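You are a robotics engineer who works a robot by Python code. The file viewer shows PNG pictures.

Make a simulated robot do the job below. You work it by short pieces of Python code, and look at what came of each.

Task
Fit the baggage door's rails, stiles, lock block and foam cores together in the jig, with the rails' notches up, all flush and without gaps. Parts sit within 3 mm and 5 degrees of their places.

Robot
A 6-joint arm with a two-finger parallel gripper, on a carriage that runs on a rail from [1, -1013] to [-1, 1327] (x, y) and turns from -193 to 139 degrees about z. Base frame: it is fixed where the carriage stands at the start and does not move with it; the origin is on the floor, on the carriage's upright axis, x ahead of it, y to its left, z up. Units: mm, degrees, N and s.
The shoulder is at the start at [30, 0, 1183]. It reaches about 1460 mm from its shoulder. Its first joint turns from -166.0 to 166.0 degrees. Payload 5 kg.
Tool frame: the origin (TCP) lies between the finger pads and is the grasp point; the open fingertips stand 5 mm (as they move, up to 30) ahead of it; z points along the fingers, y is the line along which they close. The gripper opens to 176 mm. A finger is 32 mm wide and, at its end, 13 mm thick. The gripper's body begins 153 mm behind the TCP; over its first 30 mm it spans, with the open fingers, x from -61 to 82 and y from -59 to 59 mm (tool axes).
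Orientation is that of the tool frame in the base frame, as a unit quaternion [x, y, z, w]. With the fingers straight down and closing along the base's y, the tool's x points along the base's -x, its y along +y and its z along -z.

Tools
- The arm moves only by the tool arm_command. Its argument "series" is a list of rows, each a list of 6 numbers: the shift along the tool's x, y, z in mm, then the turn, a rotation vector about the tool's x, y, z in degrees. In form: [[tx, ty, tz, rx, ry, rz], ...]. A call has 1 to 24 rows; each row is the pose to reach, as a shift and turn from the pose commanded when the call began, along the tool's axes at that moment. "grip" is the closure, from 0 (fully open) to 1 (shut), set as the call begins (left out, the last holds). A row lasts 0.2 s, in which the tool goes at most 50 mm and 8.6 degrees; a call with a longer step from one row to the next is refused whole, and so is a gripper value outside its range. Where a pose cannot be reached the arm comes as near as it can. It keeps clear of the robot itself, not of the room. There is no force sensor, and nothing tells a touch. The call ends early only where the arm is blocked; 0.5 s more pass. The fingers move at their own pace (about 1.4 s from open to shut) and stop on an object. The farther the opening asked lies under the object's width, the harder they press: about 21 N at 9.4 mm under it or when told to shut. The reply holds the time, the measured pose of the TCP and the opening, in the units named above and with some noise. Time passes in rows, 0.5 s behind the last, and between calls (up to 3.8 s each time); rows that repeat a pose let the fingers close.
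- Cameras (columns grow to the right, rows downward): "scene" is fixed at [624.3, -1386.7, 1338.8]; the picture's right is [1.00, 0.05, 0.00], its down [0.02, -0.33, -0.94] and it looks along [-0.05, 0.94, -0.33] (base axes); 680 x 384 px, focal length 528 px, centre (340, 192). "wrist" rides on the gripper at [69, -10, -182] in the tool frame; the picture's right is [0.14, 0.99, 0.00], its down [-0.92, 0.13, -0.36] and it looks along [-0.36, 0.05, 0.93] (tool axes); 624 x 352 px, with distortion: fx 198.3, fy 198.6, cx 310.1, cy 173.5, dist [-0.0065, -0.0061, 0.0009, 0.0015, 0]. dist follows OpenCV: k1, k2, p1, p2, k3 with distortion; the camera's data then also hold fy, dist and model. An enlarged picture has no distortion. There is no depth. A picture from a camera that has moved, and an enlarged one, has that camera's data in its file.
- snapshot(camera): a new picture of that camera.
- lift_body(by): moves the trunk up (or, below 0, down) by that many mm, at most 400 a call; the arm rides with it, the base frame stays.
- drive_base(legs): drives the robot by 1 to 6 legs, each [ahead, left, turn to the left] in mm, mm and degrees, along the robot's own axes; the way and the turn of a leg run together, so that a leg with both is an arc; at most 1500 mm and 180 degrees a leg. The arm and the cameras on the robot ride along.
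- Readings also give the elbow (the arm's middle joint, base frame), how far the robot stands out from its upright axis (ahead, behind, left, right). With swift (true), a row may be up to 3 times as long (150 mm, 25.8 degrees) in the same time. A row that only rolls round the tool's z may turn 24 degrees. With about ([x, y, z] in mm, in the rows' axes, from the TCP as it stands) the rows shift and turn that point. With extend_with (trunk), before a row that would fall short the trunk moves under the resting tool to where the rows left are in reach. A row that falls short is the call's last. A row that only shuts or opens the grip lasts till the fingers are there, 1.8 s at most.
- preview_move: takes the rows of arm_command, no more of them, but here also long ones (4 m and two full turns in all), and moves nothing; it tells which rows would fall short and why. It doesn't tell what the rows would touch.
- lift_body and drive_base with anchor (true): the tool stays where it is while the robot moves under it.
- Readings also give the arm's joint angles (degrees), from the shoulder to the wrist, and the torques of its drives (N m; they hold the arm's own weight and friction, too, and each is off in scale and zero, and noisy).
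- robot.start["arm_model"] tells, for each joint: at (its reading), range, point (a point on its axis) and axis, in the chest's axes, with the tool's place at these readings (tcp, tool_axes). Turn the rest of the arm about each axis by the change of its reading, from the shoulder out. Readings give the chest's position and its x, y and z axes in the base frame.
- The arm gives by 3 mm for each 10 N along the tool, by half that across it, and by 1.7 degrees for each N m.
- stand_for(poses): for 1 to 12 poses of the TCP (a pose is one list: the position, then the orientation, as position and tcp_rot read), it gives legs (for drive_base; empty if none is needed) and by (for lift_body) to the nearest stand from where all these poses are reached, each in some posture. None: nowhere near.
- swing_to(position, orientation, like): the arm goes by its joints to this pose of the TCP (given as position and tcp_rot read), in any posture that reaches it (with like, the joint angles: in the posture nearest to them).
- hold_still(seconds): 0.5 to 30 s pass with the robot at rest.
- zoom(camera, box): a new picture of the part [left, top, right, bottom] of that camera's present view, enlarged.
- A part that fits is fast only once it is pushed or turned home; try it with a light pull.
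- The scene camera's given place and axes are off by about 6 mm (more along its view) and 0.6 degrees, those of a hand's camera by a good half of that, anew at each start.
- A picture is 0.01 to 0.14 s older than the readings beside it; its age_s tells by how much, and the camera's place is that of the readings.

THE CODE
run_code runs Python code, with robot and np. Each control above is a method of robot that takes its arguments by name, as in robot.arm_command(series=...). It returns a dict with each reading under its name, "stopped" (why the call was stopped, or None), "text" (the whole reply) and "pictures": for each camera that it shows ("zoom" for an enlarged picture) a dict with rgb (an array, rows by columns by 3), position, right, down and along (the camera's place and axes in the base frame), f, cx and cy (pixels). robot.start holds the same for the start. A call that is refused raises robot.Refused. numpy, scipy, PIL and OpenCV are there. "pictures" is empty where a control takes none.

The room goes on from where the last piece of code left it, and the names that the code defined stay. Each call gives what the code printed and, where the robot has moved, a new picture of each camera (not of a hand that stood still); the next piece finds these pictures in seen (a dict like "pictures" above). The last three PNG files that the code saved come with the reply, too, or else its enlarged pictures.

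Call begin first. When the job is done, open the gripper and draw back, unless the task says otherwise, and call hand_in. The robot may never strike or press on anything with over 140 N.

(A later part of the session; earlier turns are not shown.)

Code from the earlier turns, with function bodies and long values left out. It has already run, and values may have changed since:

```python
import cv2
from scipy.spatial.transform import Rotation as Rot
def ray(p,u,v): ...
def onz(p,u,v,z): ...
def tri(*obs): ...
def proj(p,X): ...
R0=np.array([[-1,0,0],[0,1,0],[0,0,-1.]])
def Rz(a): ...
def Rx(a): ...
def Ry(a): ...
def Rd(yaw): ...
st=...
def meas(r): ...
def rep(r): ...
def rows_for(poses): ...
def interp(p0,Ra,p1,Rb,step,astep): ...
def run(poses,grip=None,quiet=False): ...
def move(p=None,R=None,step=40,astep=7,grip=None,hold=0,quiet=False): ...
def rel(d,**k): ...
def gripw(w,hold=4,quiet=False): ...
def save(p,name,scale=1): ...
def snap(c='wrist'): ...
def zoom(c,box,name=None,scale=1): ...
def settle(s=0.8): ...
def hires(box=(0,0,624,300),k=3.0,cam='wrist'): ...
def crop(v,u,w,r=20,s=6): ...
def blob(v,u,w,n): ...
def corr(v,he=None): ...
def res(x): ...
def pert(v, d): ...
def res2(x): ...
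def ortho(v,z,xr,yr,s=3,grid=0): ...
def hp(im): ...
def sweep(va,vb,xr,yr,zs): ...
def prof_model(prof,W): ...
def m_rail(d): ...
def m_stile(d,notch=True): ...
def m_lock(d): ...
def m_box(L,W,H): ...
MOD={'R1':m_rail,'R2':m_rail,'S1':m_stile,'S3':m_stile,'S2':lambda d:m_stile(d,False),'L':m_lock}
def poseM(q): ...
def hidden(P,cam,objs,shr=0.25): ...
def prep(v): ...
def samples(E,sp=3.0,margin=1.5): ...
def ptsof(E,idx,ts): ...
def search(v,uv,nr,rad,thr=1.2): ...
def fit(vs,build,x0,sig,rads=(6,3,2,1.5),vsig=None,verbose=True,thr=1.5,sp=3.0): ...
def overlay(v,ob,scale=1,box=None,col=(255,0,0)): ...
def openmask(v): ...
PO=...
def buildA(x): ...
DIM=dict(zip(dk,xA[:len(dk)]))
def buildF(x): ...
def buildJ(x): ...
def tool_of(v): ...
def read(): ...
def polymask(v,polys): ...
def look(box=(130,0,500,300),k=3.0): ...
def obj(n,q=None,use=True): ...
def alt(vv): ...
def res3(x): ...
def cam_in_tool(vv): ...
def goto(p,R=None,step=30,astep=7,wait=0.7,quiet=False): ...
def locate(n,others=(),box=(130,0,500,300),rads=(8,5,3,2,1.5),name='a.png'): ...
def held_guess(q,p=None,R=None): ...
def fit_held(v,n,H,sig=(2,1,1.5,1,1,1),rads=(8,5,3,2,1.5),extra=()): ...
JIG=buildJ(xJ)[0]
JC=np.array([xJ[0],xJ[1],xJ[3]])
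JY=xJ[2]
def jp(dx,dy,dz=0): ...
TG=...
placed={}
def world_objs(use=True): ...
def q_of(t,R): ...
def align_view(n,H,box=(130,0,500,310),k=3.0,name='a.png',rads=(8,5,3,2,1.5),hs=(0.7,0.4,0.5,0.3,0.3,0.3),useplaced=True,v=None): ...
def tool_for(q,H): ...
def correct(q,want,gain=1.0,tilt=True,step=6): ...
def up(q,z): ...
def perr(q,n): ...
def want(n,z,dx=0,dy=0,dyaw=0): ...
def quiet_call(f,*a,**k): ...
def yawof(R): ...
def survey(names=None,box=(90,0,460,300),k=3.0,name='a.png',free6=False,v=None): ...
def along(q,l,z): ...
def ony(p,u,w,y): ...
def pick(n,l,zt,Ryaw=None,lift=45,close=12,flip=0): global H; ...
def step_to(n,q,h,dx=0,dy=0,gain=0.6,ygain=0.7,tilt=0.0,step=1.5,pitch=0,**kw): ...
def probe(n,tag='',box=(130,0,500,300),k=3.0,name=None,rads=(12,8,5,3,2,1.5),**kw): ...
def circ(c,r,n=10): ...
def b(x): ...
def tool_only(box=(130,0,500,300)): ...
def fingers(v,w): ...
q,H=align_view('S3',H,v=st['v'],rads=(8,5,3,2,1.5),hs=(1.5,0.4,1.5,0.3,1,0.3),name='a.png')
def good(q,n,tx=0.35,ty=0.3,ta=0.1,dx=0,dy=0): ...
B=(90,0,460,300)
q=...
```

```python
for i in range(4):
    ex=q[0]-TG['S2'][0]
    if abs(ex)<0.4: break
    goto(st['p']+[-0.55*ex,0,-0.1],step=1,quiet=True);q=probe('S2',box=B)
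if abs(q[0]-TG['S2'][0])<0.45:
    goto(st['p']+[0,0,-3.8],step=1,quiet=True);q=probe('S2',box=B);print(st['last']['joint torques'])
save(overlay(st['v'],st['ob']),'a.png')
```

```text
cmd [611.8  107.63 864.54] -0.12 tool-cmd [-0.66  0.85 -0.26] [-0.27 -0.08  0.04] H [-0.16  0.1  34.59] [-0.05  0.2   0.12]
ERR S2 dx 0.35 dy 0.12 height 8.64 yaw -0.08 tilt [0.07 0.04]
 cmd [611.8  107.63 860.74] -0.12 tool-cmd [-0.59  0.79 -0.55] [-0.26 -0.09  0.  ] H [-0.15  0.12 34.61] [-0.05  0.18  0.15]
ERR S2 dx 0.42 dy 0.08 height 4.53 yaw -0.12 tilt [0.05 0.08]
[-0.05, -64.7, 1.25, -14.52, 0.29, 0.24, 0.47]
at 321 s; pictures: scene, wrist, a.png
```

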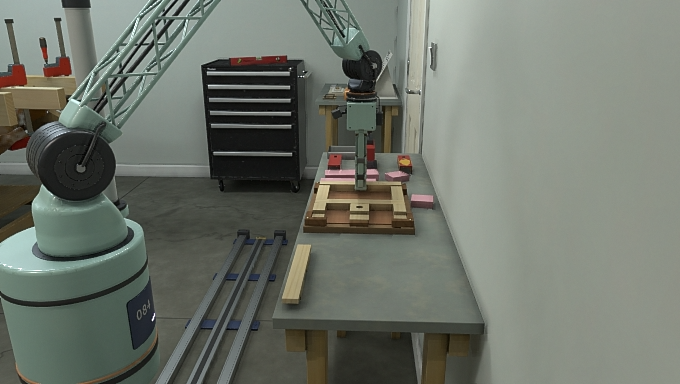

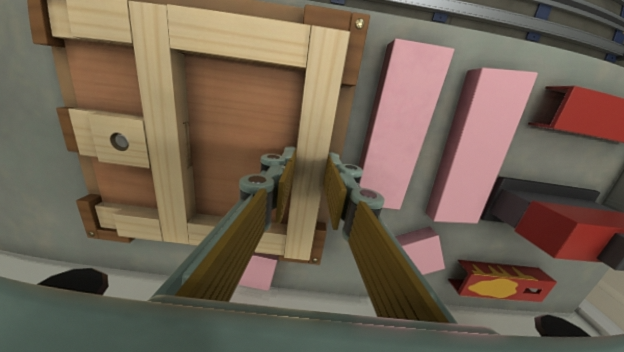

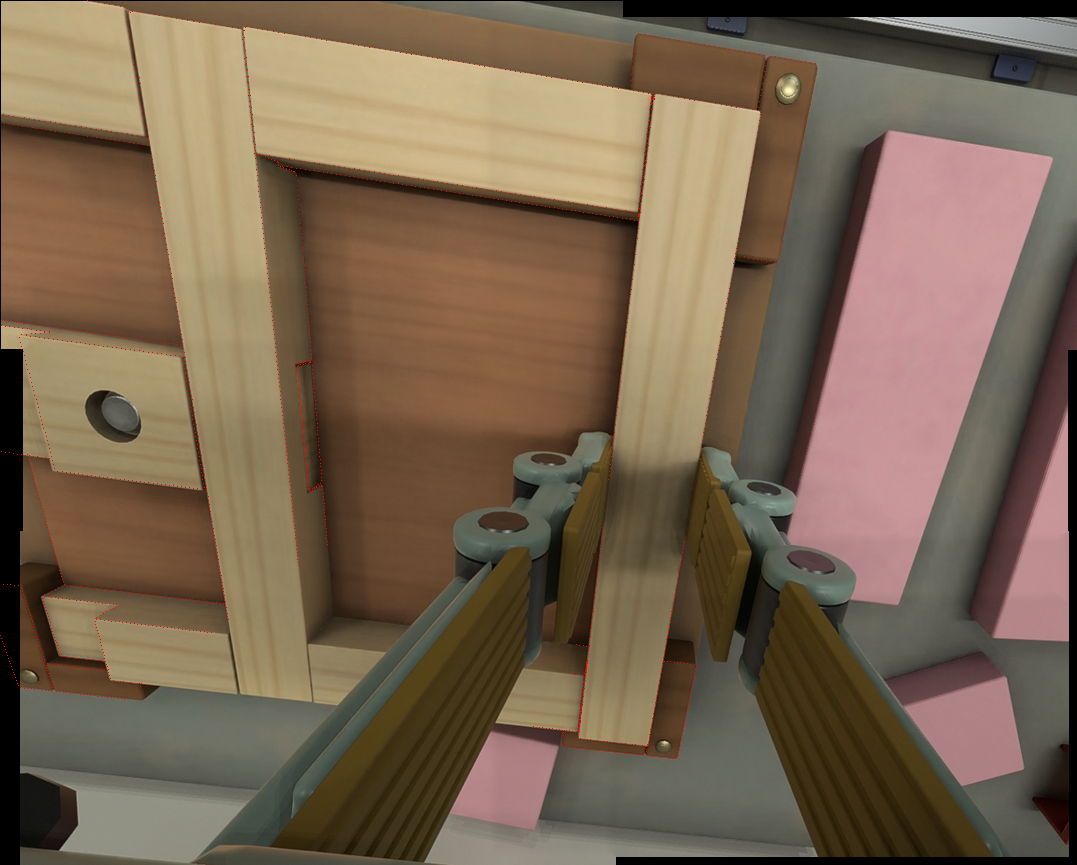

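```python
goto(st['p']+[-0.05,0,-2.5],step=1,quiet=True);q=probe('S2',box=B)
if q[2]-JC[2]<2.9:
    goto(st['p']+[0,0,-(q[2]-JC[2])-0.5],step=1,quiet=True);q=probe('S2',box=B);print(st['last']['joint torques'])
if q[2]-JC[2]<1.4:
    gripw(44,hold=4,quiet=True);goto(st['p']+[0,0,70],step=10,quiet=True)
    placed['S2']=[q[0],q[1],JC[2],q[3]]
zoom('scene',[300,170,420,240],'b.png',1.8)
```

```text
cmd [611.75 107.63 858.24] -0.12 tool-cmd [-0.65  1.07 -0.56] [-0.41 -0.04  0.11] H [-0.16  0.1  34.63] [-0.05  0.19  0.2 ]
ERR S2 dx 0.29 dy 0.25 height 2.00 yaw -0.01 tilt [ 0.1  -0.03]
 cmd [611.75 107.63 855.74] -0.12 tool-cmd [-0.83  0.93  0.71] [-0.31  0.01  0.08] H [-0.11  0.14 34.71] [-0.05  0.22  0.21]
ERR S2 dx 0.04 dy 0.21 height 0.69 yaw -0.04 tilt [0.19 0.09]
[0.13, -62.27, 1.16, -13.47, 0.07, 0.09, 0.26]
at 327 s; pictures: scene, wrist, b.png
```

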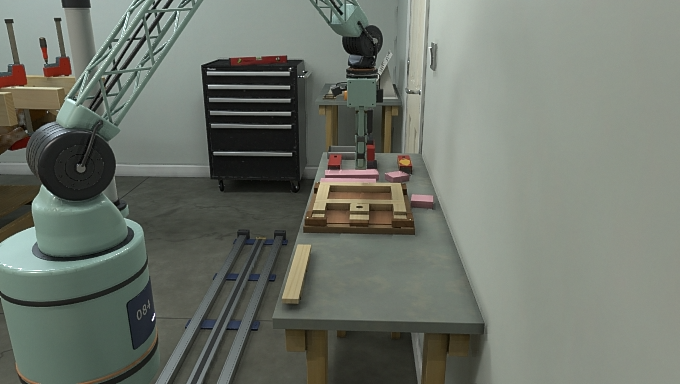

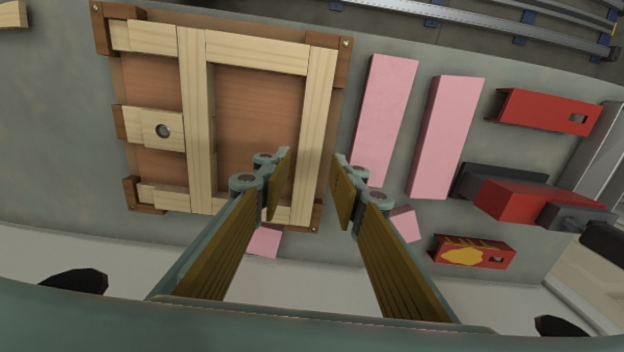

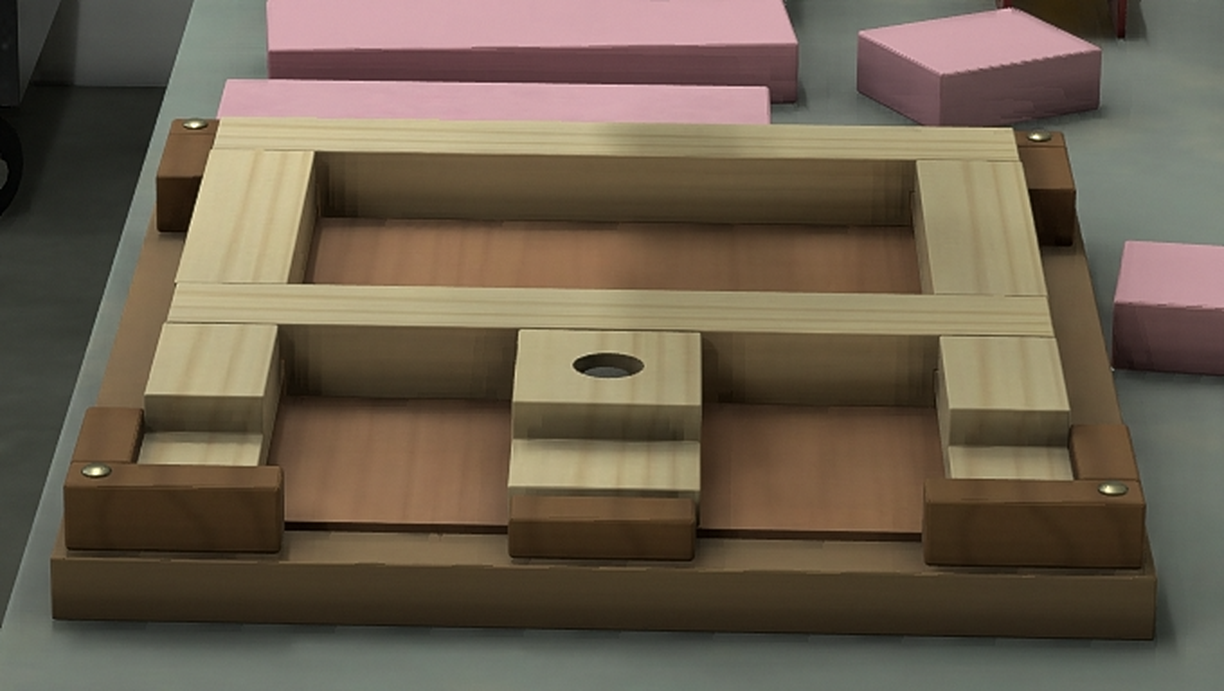

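```python
gripw(130,hold=4,quiet=True)
goto([630,-40,945],Rd(0),quiet=True)
o=survey(box=(150,0,520,280),name='c.png')
for m in o: placed[m]=list(o[m][:4])
gripw(46,hold=4,quiet=True)
move([540,-330,930],Rd(60),step=30,quiet=True)
move(along(PO['S1'],-47,920),Rd(PO['S1'][3]),step=30,quiet=True)
goto(along(PO['S1'],-47,862),step=12);print(st['last']['joint angles'],st['last']['grip_width'])
xx,v=locate('S1');PO['S1']=list(xx)
```

```text
n 1104 median|r| 0.13
ERR R1 dx -0.43 dy 0.34 height 0.00 yaw 0.01 tilt [0. 0.]
ERR R2 dx 0.38 dy -0.43 height 0.00 yaw -0.07 tilt [0. 0.]
ERR L dx 0.48 dy -0.13 height 0.00 yaw -0.18 tilt [0. 0.]
ERR S3 dx 0.14 dy 0.41 height 0.00 yaw -0.06 tilt [0. 0.]
ERR S2 dx -0.07 dy 0.28 height 0.00 yaw -0.17 tilt [0. 0.]
t 339.4 pos [ 486.  -453.1  863.3] err [0.37 0.44 1.3 ] rerr [-0.08, -0.08, 0.26] w 46.2 stop None
[6.4, 22.3, 0.0, 142.2, -0.4, 15.4, -96.0] 46.2
n 175 median|r| 0.08
S1 now [ 485.71 -407.43  801.53   89.89] was [ 485.65 -406.54  800.8    89.98] sd [0.03 0.09 0.18 0.02]
at 339 s; pictures: scene, wrist, c.png, a.png
```

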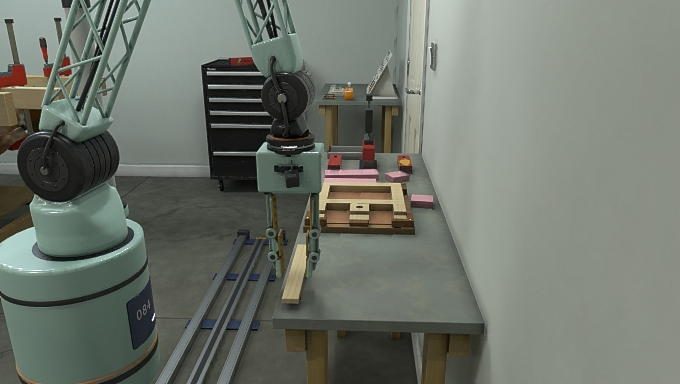

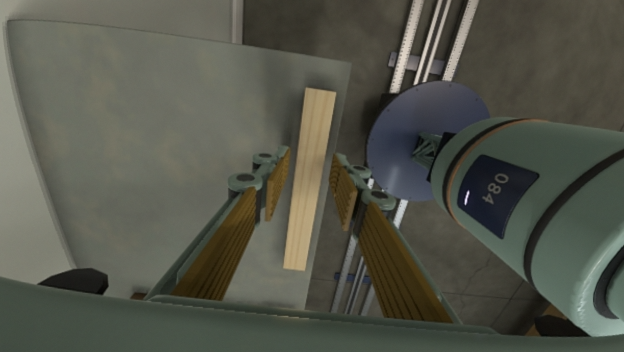

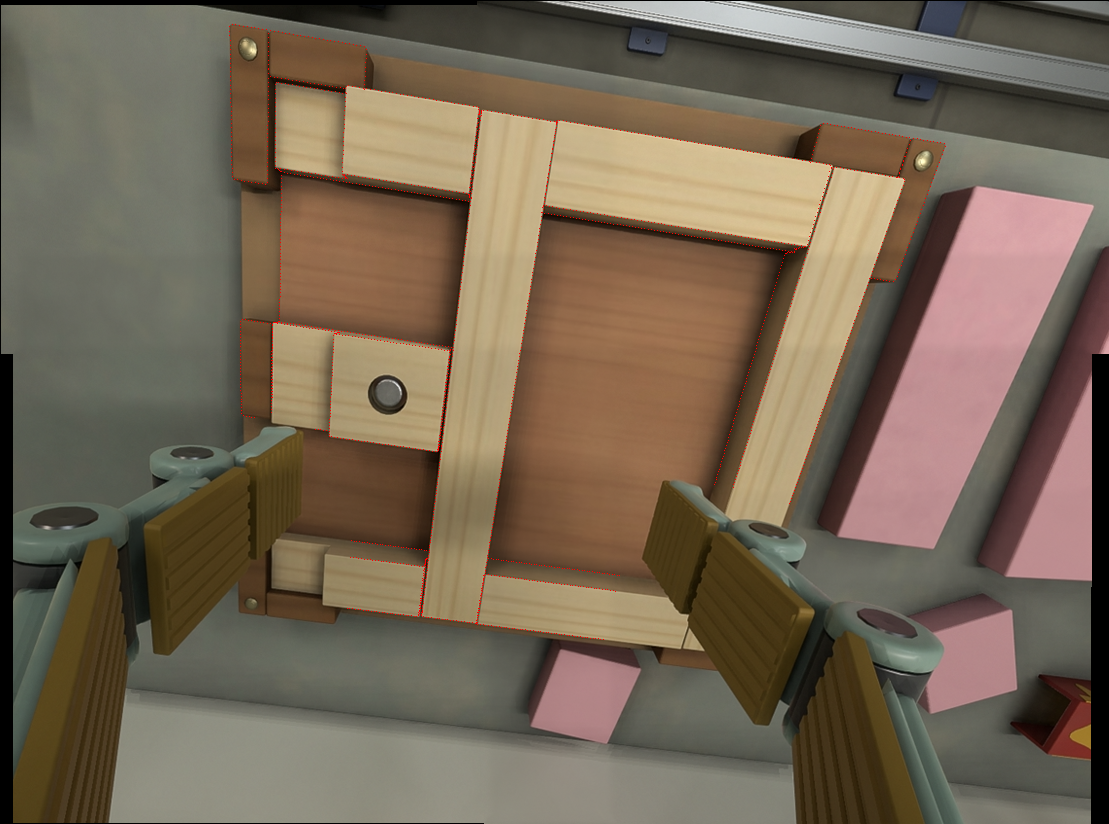

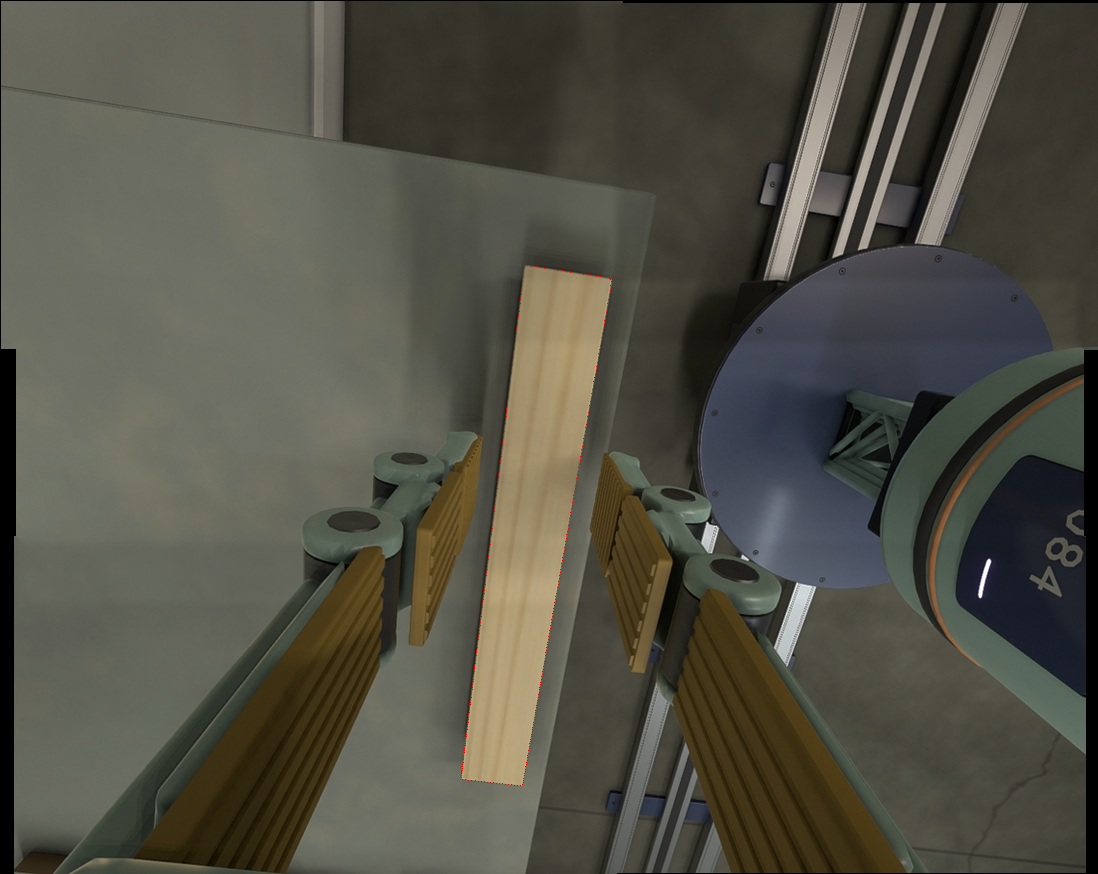

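```python
def anchor(v):
    p,R=tool_of(v);mp,_=meas(st['last']);v=pert(v,np.r_[(mp+st['p'])/2-p,0,0,0]);prep(v);return v
def msurvey(vs,names=None,free6=False,dims=(),quiet=False):
    names=list(placed) if names is None else names;k=len(names)
    Gs=[fingers(v,v['w']) for v in vs]
    for v,G in zip(vs,Gs):   # put the gripper in the mask
        m=np.zeros(v['rgb'].shape[:2],np.uint8);(t,R)=G[1]
        for lo,hi in G[3][:-1]:
            c=np.array([[a,b_,c_] for a in(lo[0],hi[0]) for b_ in(lo[1],hi[1]) for c_ in(lo[2],hi[2])])@R.T+t
            cv2.fillConvexPoly(m,cv2.convexHull(proj(v,c).clip(-5000,5000).astype(np.int32)),1)
        v['mask']=v['mask']|m.astype(bool)
    def b(x):
        D=dict(DIM);D.update(zip(dims,x[6*k:]));o=[JIG]
        for m,q in placed.items():
            if m in names: i=names.index(m);q=x[6*i:6*i+6]
            o.append((m,poseM(q),*MOD[m](D),True))
        return o
    x0=np.r_[np.concatenate([np.r_[placed[m],0,0][:6] for m in names]),[DIM[d] for d in dims]]
    sg=np.r_[np.tile([1,1,2,0.5,1,1] if free6 else [1,1,0,0.5,0,0],k),[0.5]*len(dims)]
    x,V,sd=fit(vs,b,x0,sg,rads=(10,6,4,3,2,1.5),sp=2.5,vsig=(1.5,0.25));out={}
    for i,m in enumerate(names): out[m]=x[6*i:6*i+6];perr(out[m],m)
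    if dims: print(dict(zip(dims,np.round(x[6*k:],2))))
    return out,V,b(x)
move(st['p']+[0,0,60],step=15,quiet=True);gripw(150,hold=4,quiet=True)
goto([611,-70,915],Rd(85),quiet=True);va=anchor(look((130,0,500,280)))
goto([640,-90,915],Rd(-5),quiet=True);vb=anchor(look((150,0,560,280)))
o,V,ob=msurvey([va,vb],dims=('lW','lL','lm','re','rn0','rn1','W','sW'))
save(overlay(V[0],ob),'a.png');save(overlay(V[1],ob),'b.png')
```

```text
n 2244 median|r| 0.16
ERR R1 dx -0.48 dy 0.63 height 0.00 yaw -0.01 tilt [0. 0.]
ERR R2 dx 0.58 dy 0.52 height 0.00 yaw -0.00 tilt [0. 0.]
ERR L dx 0.56 dy 0.14 height 0.00 yaw -0.21 tilt [0. 0.]
ERR S3 dx 0.10 dy 0.71 height 0.00 yaw -0.04 tilt [0. 0.]
ERR S2 dx -0.11 dy 0.53 height 0.00 yaw -0.10 tilt [0. 0.]
{'lW': np.float64(49.86), 'lL': np.float64(120.15), 'lm': np.float64(55.1), 're': np.float64(32.23), 'rn0': np.float64(-47.32), 'rn1': np.float64(-14.95), 'W': np.float64(31.81), 'sW': np.float64(31.76)}
at 350 s; pictures: scene, wrist, a.png, b.png
```

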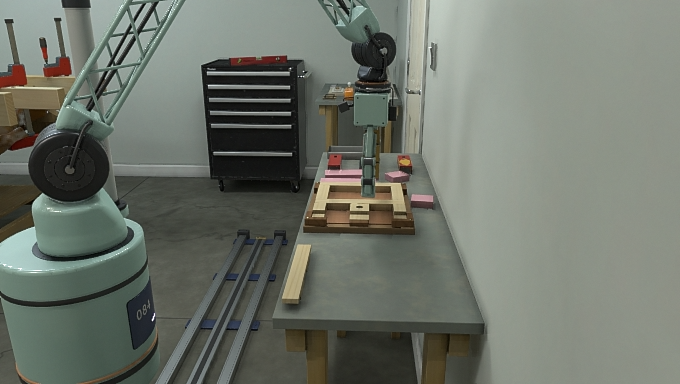

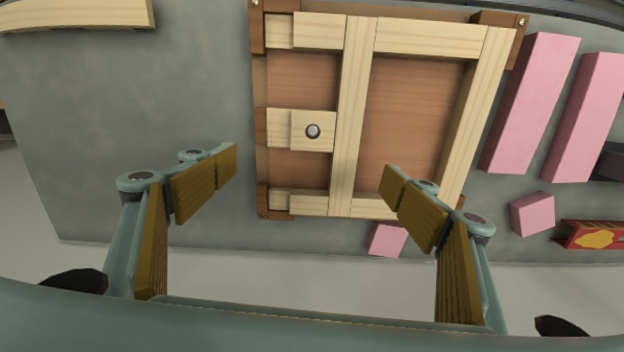

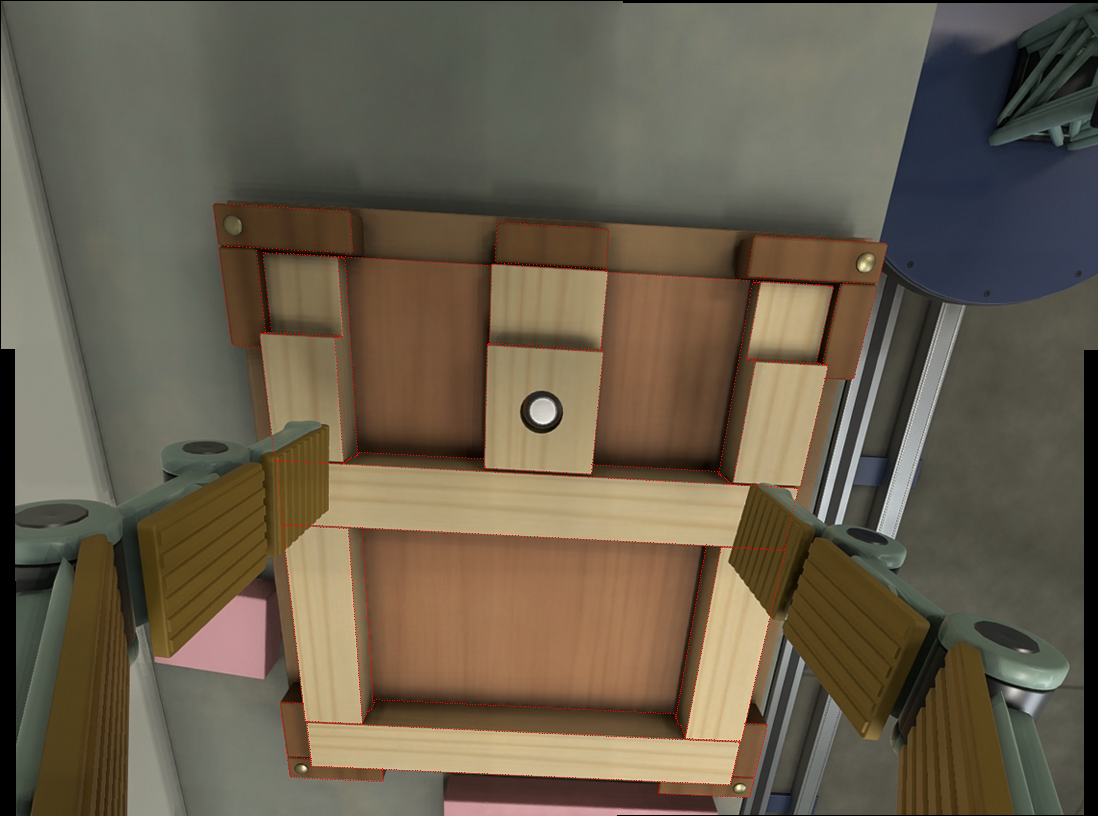

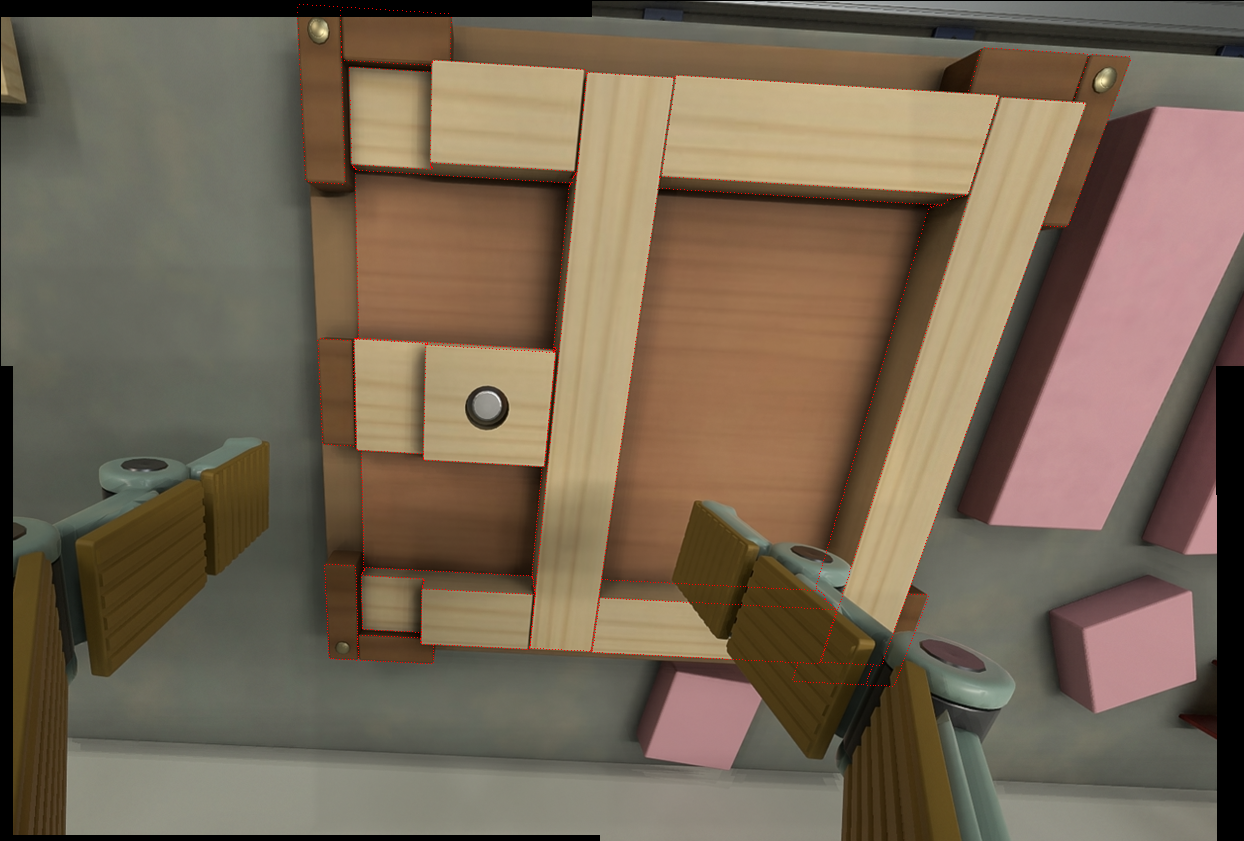

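```python
for m in o: placed[m]=list(o[m][:4])
placed['R1'][1]-=0.2;placed['R2'][1]-=0.2;placed['S3'][1]-=0.2;placed['S2'][1]-=0.2
gripw(46,hold=5,quiet=True)
move([540,-330,930],Rd(60),step=30,quiet=True)
move(along(PO['S1'],-52,920),Rd(PO['S1'][3]),step=30,quiet=True)
goto(along(PO['S1'],-52,862),step=12)
old=np.array(PO['S1']);xx,v=locate('S1',name=None);PO['S1']=list(xx)
assert np.linalg.norm(xx[:2]-old[:2])<3 and abs(xx[3]-old[3])<1
pick('S1',-52,834.8,lift=75)
move([540,-400,915],Rd(70),step=20,astep=5,quiet=True)
move([559,-300,915],Rd(0),step=20,astep=5,quiet=True);settle(0.7)
zoom('scene',[300,170,420,250],'c.png',1.5)
TG['S1']=[*jp(0.25,-120.05),JY];TG['S1'][2]=JC[2]
p,R=tool_for(up(TG['S1'],875),H);move(p,Rd(yawof(R)),step=30,quiet=True)
p,R=tool_for(up(TG['S1'],848),H);goto(p+[0.7,-0.7,0],Rd(yawof(R)-0.1),step=8)
B=(190,20,560,320);q=probe('S1',box=B,name='a.png',hs=(1.5,0.4,1.5,0.3,1,0.3))
```

```text
t 358.6 pos [ 485.9 -460.4  863.7] err [ 0.29 -0.97  1.7 ] rerr [-0.24, -0.08, 0.27] w 45.8 stop None
n 167 median|r| 0.09
S1 now [ 485.4  -407.64  801.51   89.99] was [ 485.71 -407.43  801.53   89.89] sd [0.03 0.47 0.39 0.03]
width 32.1
n 232 median|r| 0.11
held d [-0.19  0.03 -0.93 -0.01 -0.05 -0.19] sd [0.64 0.22 0.29 0.61 0.21 0.02]
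H [-52.19   0.03  33.07] [-0.19 -0.05 -0.01] w 32.1
t 374.4 pos [ 559.8 -131.9  881.5] err [0.18 0.83 0.39] rerr [0.0, -0.11, 0.18] w 32.1 stop None
 cmd [ 559.62 -132.73  881.11] 0.05 tool-cmd [-0.29  1.13 -0.74] [-0.12 -0.14  0.16] H [-51.67  -0.14  32.92] [-0.16 -0.14  0.04]
ERR S1 dx -0.00 dy 0.22 height 26.54 yaw 0.09 tilt [-0.29 -0.09]
at 374 s; pictures: scene, wrist, b.png, c.png, a.png
```

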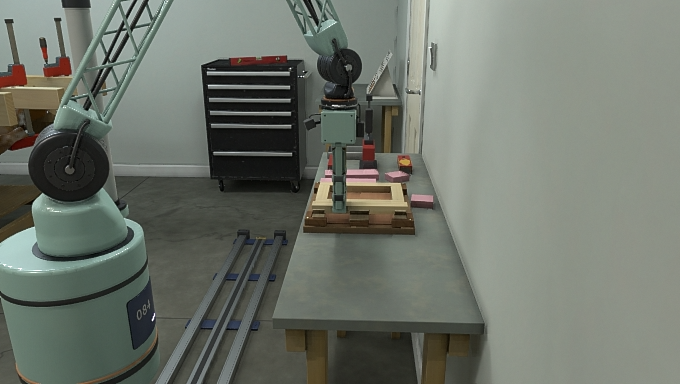

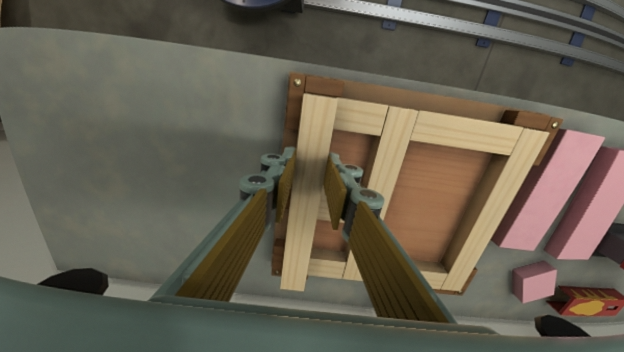

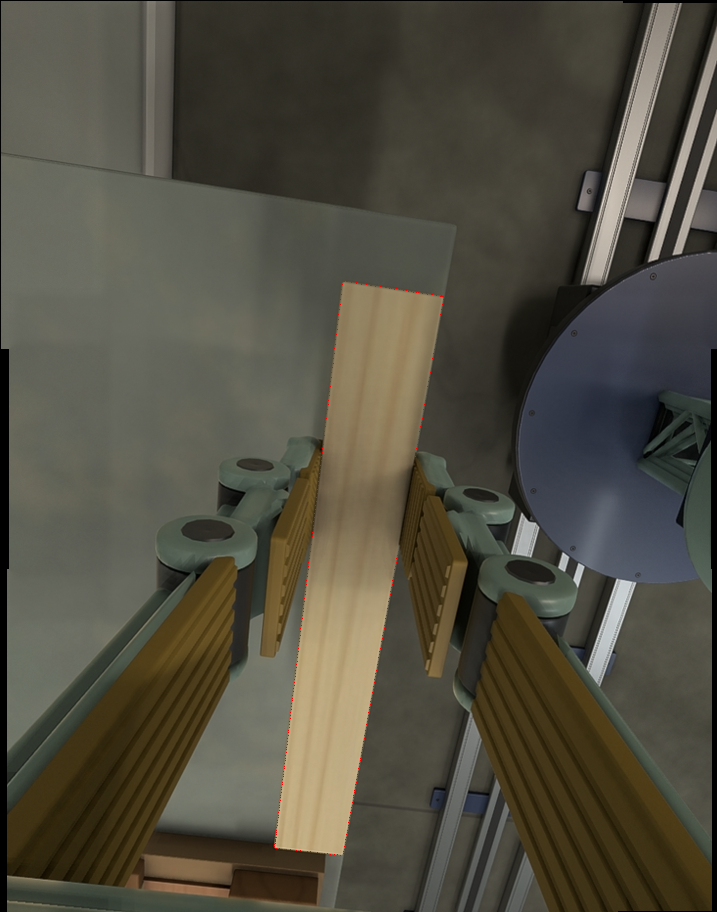

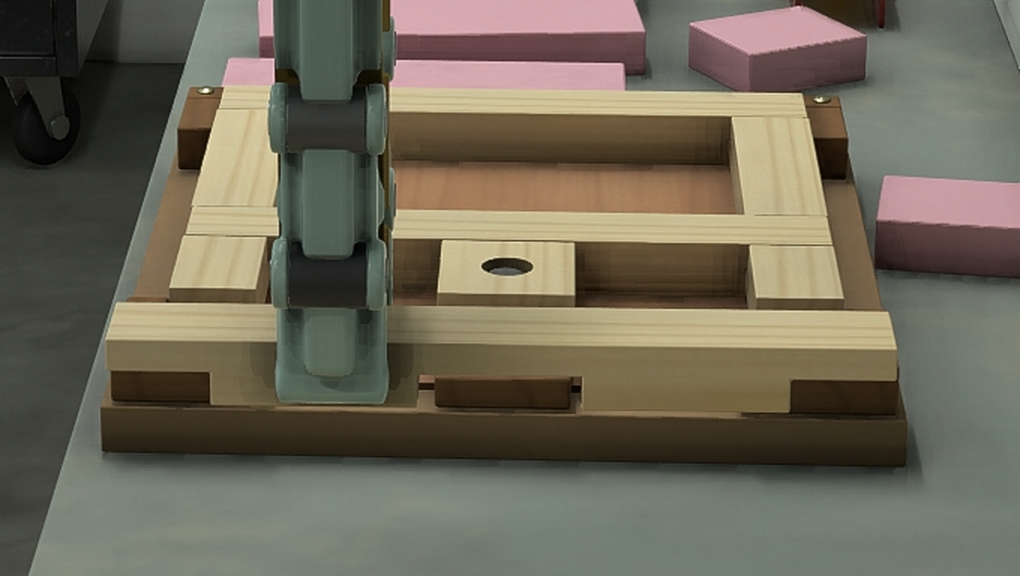

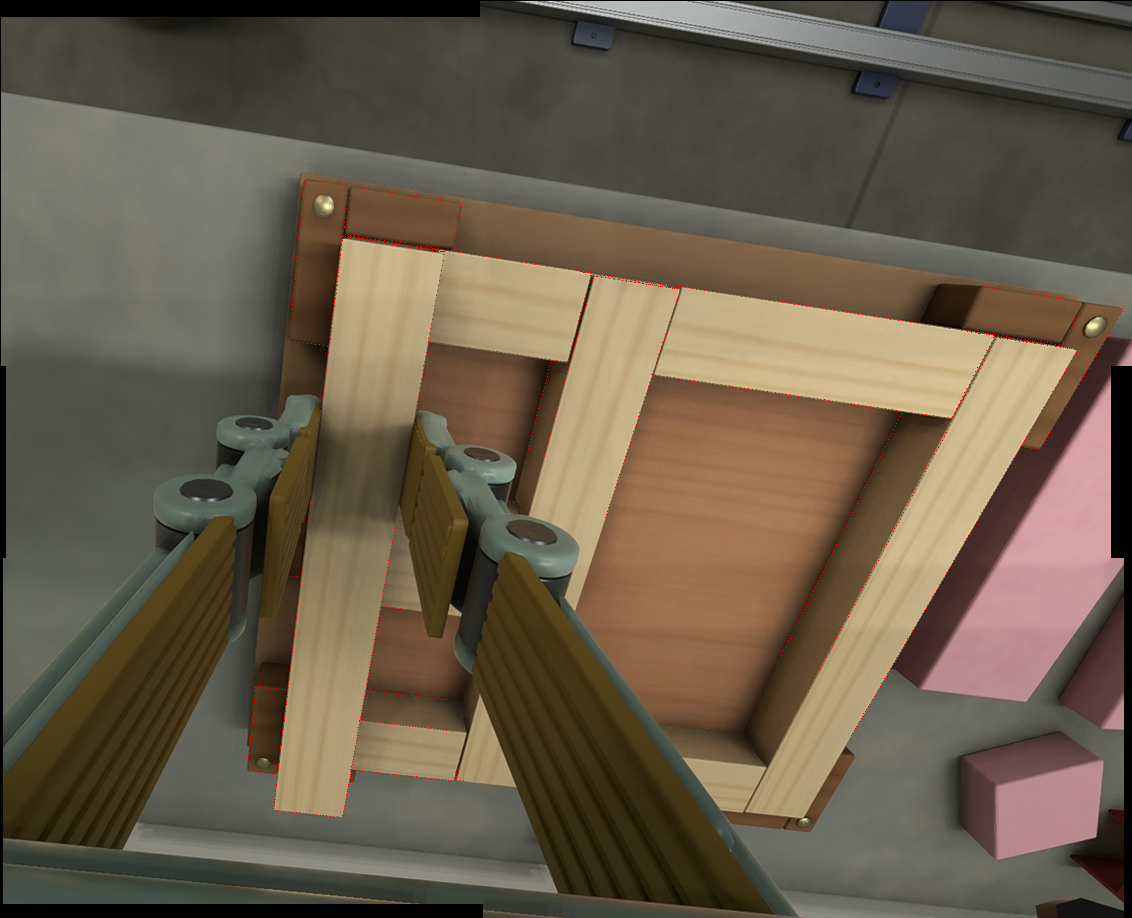

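```python
q=step_to('S1',q,22.5,dy=0.2,gain=0.4,ygain=0.7,tilt=0.7,box=B)
q=step_to('S1',q,18.5,dy=0.2,gain=0.4,ygain=0.7,box=B,step=1)
if q[1]-TG['S1'][1]>-0.25 and good(q,'S1',0.8,1.0,0.15,dy=0.2):
    q=step_to('S1',q,13.5,dy=0.1,gain=0.3,box=B,step=1)
save(overlay(st['v'],st['ob']),'a.png');zoom('scene',[300,180,420,245],'b.png',1.8)
```

```text
cmd [ 559.73 -132.72  877.26] -0.01 tool-cmd [-1.26  1.1  -0.48] [-0.18 -0.35  0.21] H [-51.59  -0.13  32.88] [-0.16 -0.15  0.04]
ERR S1 dx -0.92 dy 0.22 height 22.98 yaw 0.08 tilt [-0.3  -0.08]
 cmd [ 560.1  -132.68  872.77] -0.07 tool-cmd [-0.72  1.04 -0.27] [-0.19 -0.34  0.26] H [-51.49  -0.14  32.82] [-0.16 -0.14  0.05]
ERR S1 dx -0.12 dy 0.19 height 18.77 yaw 0.08 tilt [-0.28 -0.09]
 cmd [ 560.14 -132.65  867.51] -0.12 tool-cmd [-0.74  0.94 -0.91] [-0.2  -0.34  0.32] H [-51.41  -0.15  32.77] [-0.16 -0.15  0.05]
ERR S1 dx -0.18 dy 0.10 height 12.90 yaw 0.09 tilt [-0.29 -0.09]
at 380 s; pictures: scene, wrist, a.png, b.png
```

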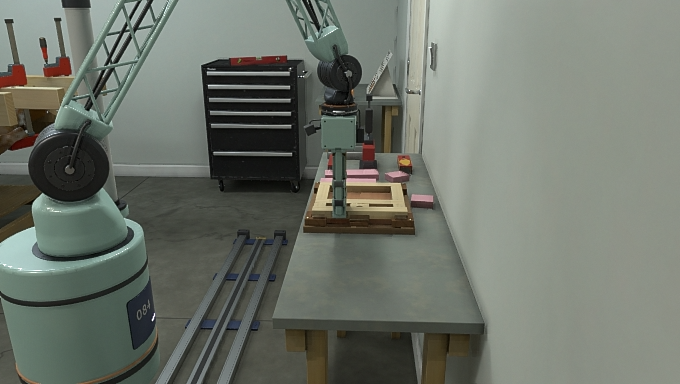

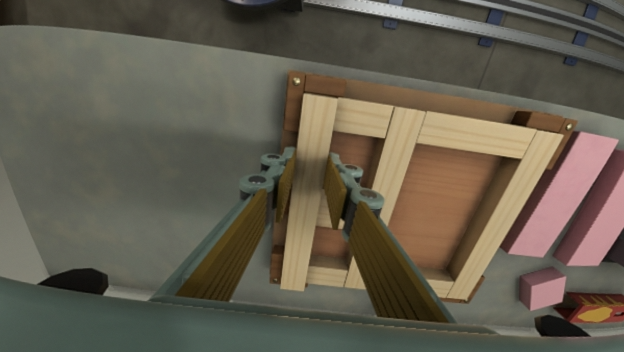

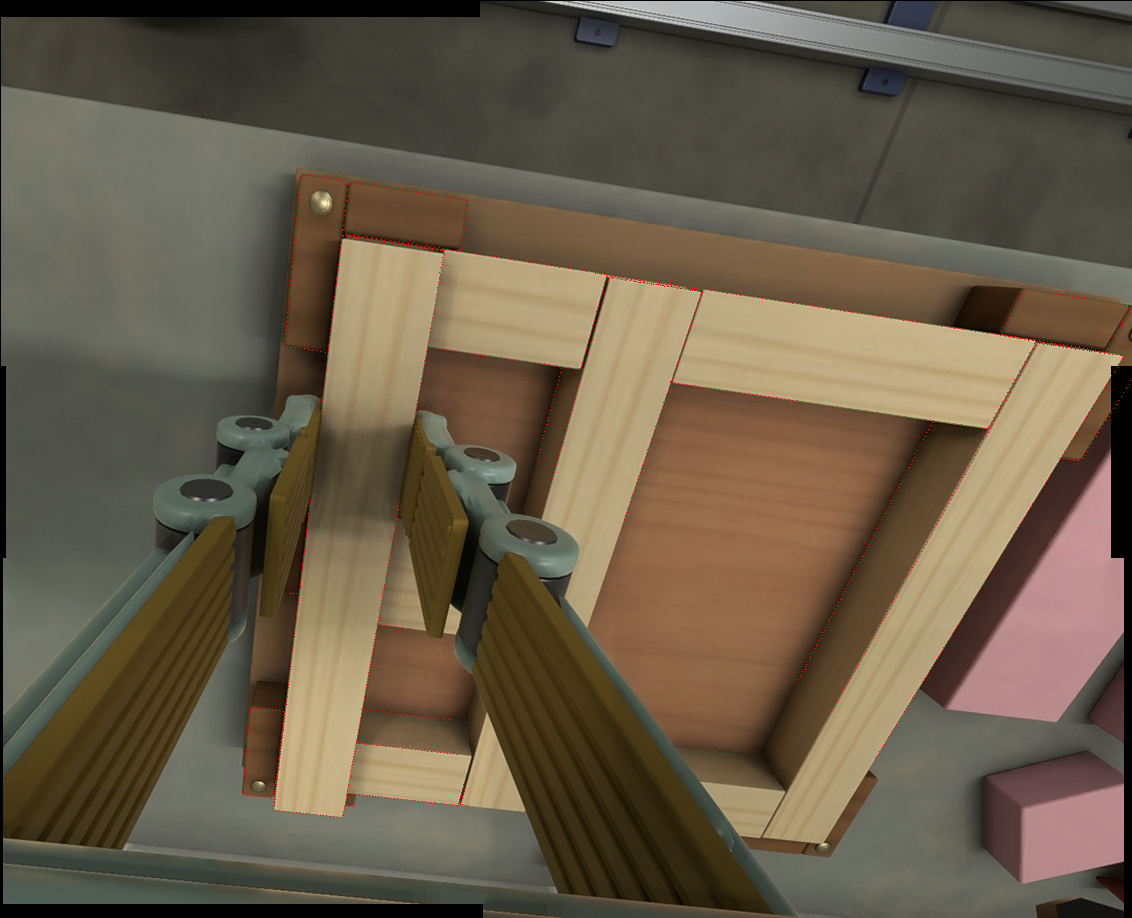

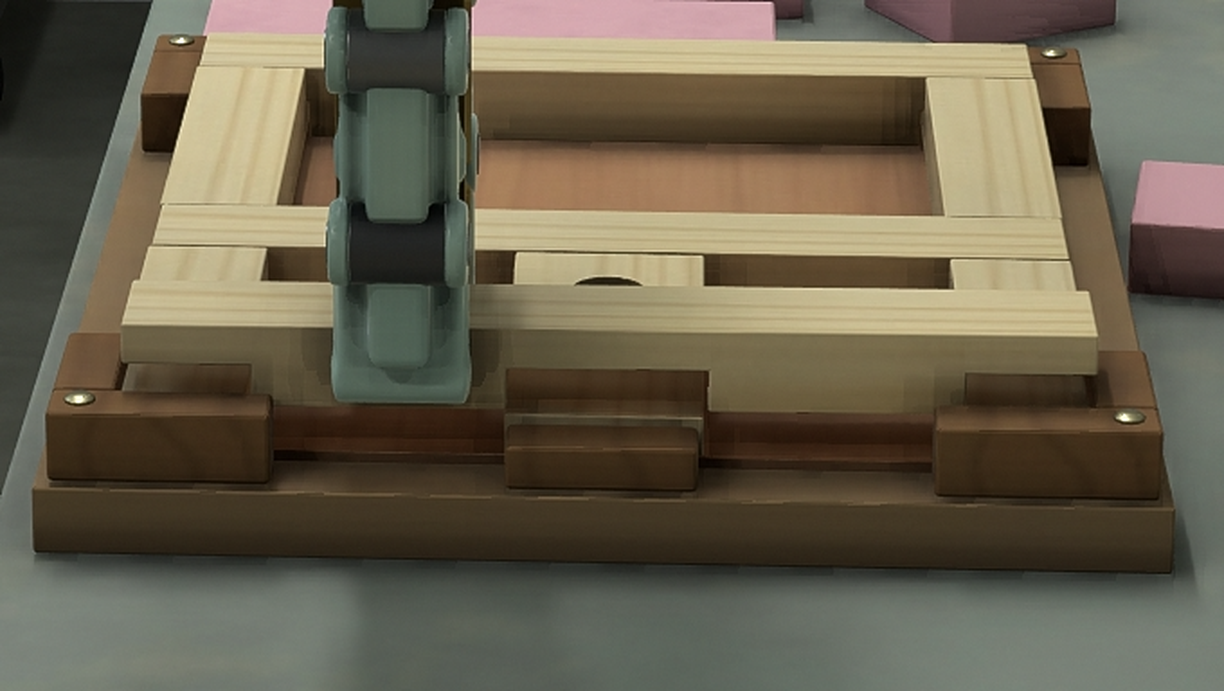

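```python
z=zoom('scene',[303,185,416,245]);print(z['f'])
save(crop(z,330,245,75,8)[330:870],'a.png')
g=cv2.cvtColor(z['rgb'],cv2.COLOR_RGB2GRAY)
def onx(u,w,y): return ony(z,u,w,y)
save(z,'b.png',2)
```

```text
3174.4
at 380 s; pictures: a.png, b.png
```

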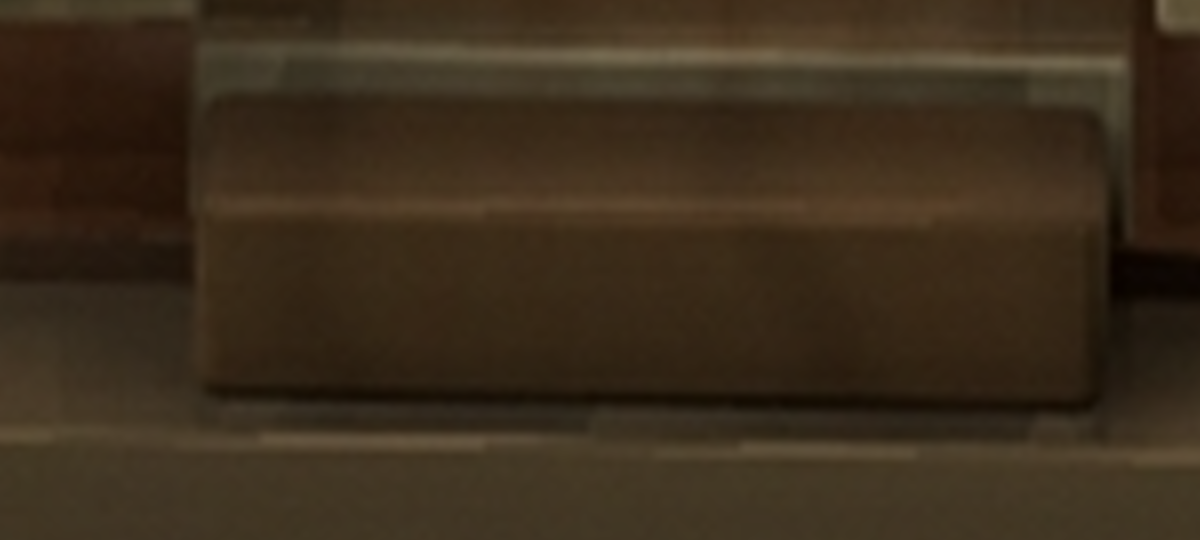

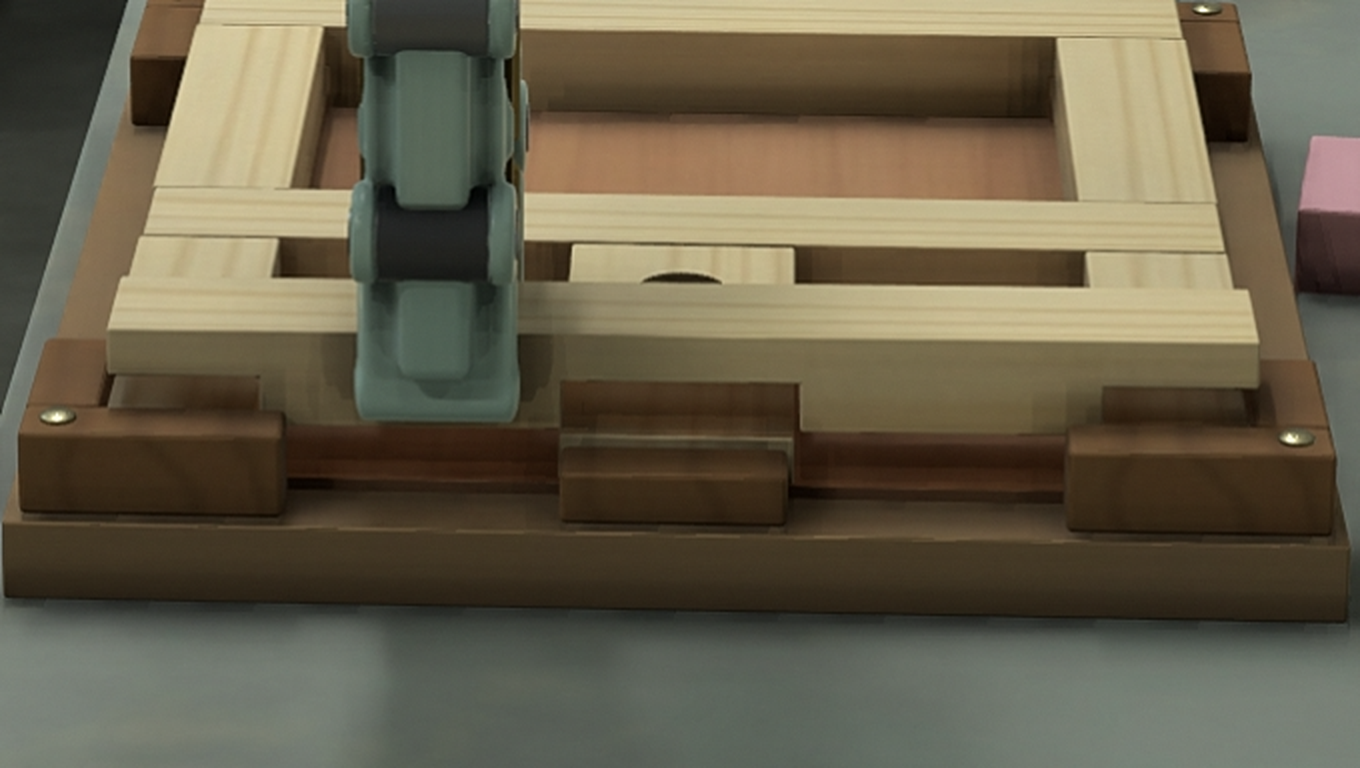

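```python
def top_only(f):
    def g(d):
        E,bx=f(d);zt=E[:,:,2].max();return E[(E[:,:,2]>zt-0.01).all(1)],bx
    return g
MOD['S1']=top_only(m_stile)
H=(np.array([-52.1,-0.1,33.0]),H[1])
q,H=align_view('S1',H,v=st['v'],rads=(3,2,1.5),hs=(1.5,0.4,1.5,0.3,1,0.3),name=None);perr(q,'S1');print(H[0],Rot.from_matrix(R0@H[1]).as_euler('ZYX',degrees=True))
save(overlay(st['v'],st['ob'],5,(290,190,490,300)),'a.png');save(overlay(st['v'],st['ob'],5,(230,730,430,840)),'b.png')
```

```text
n 1111 median|r| 0.16
cam d [ 0.67 -1.35  0.58  0.08 -0.01  0.03] held d [-0.12 -0.03 -0.07  0.03  0.24  0.01]
tool [ 559.4  -131.72  866.62] part [ 611.7  -131.75  833.8     0.05   -0.04   -0.05]
ERR S1 dx 0.62 dy 0.10 height 12.75 yaw 0.10 tilt [-0.04 -0.05]
[-52.22  -0.13  32.93] [-0.15  0.09  0.09]
at 380 s; pictures: a.png, b.png
```

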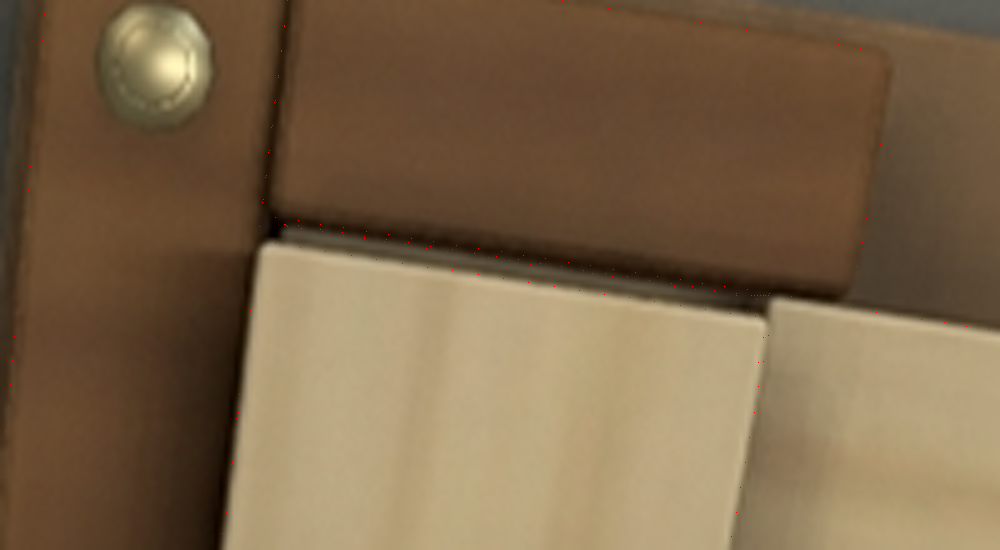

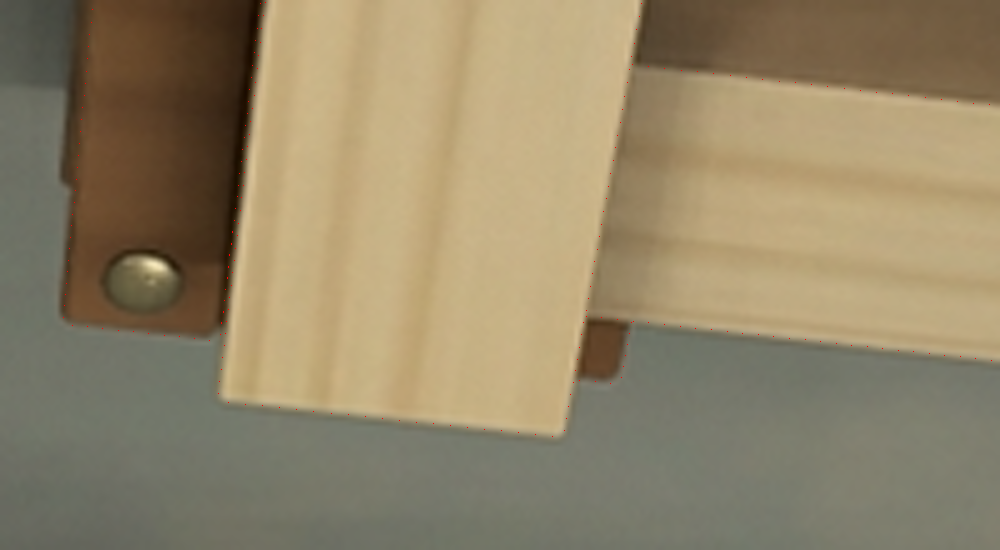

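```python
for i in range(5):
    ex=q[0]-TG['S1'][0]
    if -0.25<ex<0.3: break
    goto(st['p']+[-0.4*ex if abs(ex)>0.5 else -0.2*np.sign(ex),0,-0.1],step=1,quiet=True);q=probe('S1',box=B)
z=zoom('scene',[303,185,416,245]);save(crop(z,338,225,75,8)[330:870],'a.png');save(z,'b.png',1.5)
```

```text
cmd [ 559.89 -132.65  867.41] -0.12 tool-cmd [-0.47  0.95 -0.76] [-0.2  -0.33  0.32] H [-52.21  -0.12  32.92] [-0.15  0.1   0.1 ]
ERR S1 dx 0.63 dy 0.14 height 12.79 yaw 0.10 tilt [-0.03 -0.03]
 cmd [ 559.64 -132.65  867.31] -0.12 tool-cmd [-1.12  0.89 -0.89] [-0.2  -0.31  0.36] H [-52.13  -0.12  32.92] [-0.15  0.06  0.12]
ERR S1 dx -0.37 dy 0.11 height 12.55 yaw 0.13 tilt [-0.05 -0.02]
 cmd [ 559.84 -132.65  867.21] -0.12 tool-cmd [-1.32  0.89 -0.79] [-0.19 -0.32  0.35] H [-52.13  -0.11  32.93] [-0.15  0.06  0.13]
ERR S1 dx -0.37 dy 0.11 height 12.54 yaw 0.13 tilt [-0.06 -0.  ]
 cmd [ 560.04 -132.65  867.11] -0.12 tool-cmd [-0.66  0.9  -0.83] [-0.21 -0.34  0.32] H [-52.23  -0.11  32.95] [-0.15  0.09  0.14]
ERR S1 dx 0.61 dy 0.09 height 12.41 yaw 0.10 tilt [-0.05 -0.  ]
 cmd [ 559.79 -132.65  867.01] -0.12 tool-cmd [-0.4   0.91 -0.75] [-0.2  -0.34  0.33] H [-52.23  -0.1   32.95] [-0.15  0.09  0.15]
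ERR S1 dx 0.63 dy 0.12 height 12.38 yaw 0.10 tilt [-0.05  0.01]
at 385 s; pictures: scene, wrist, a.png, b.png
```

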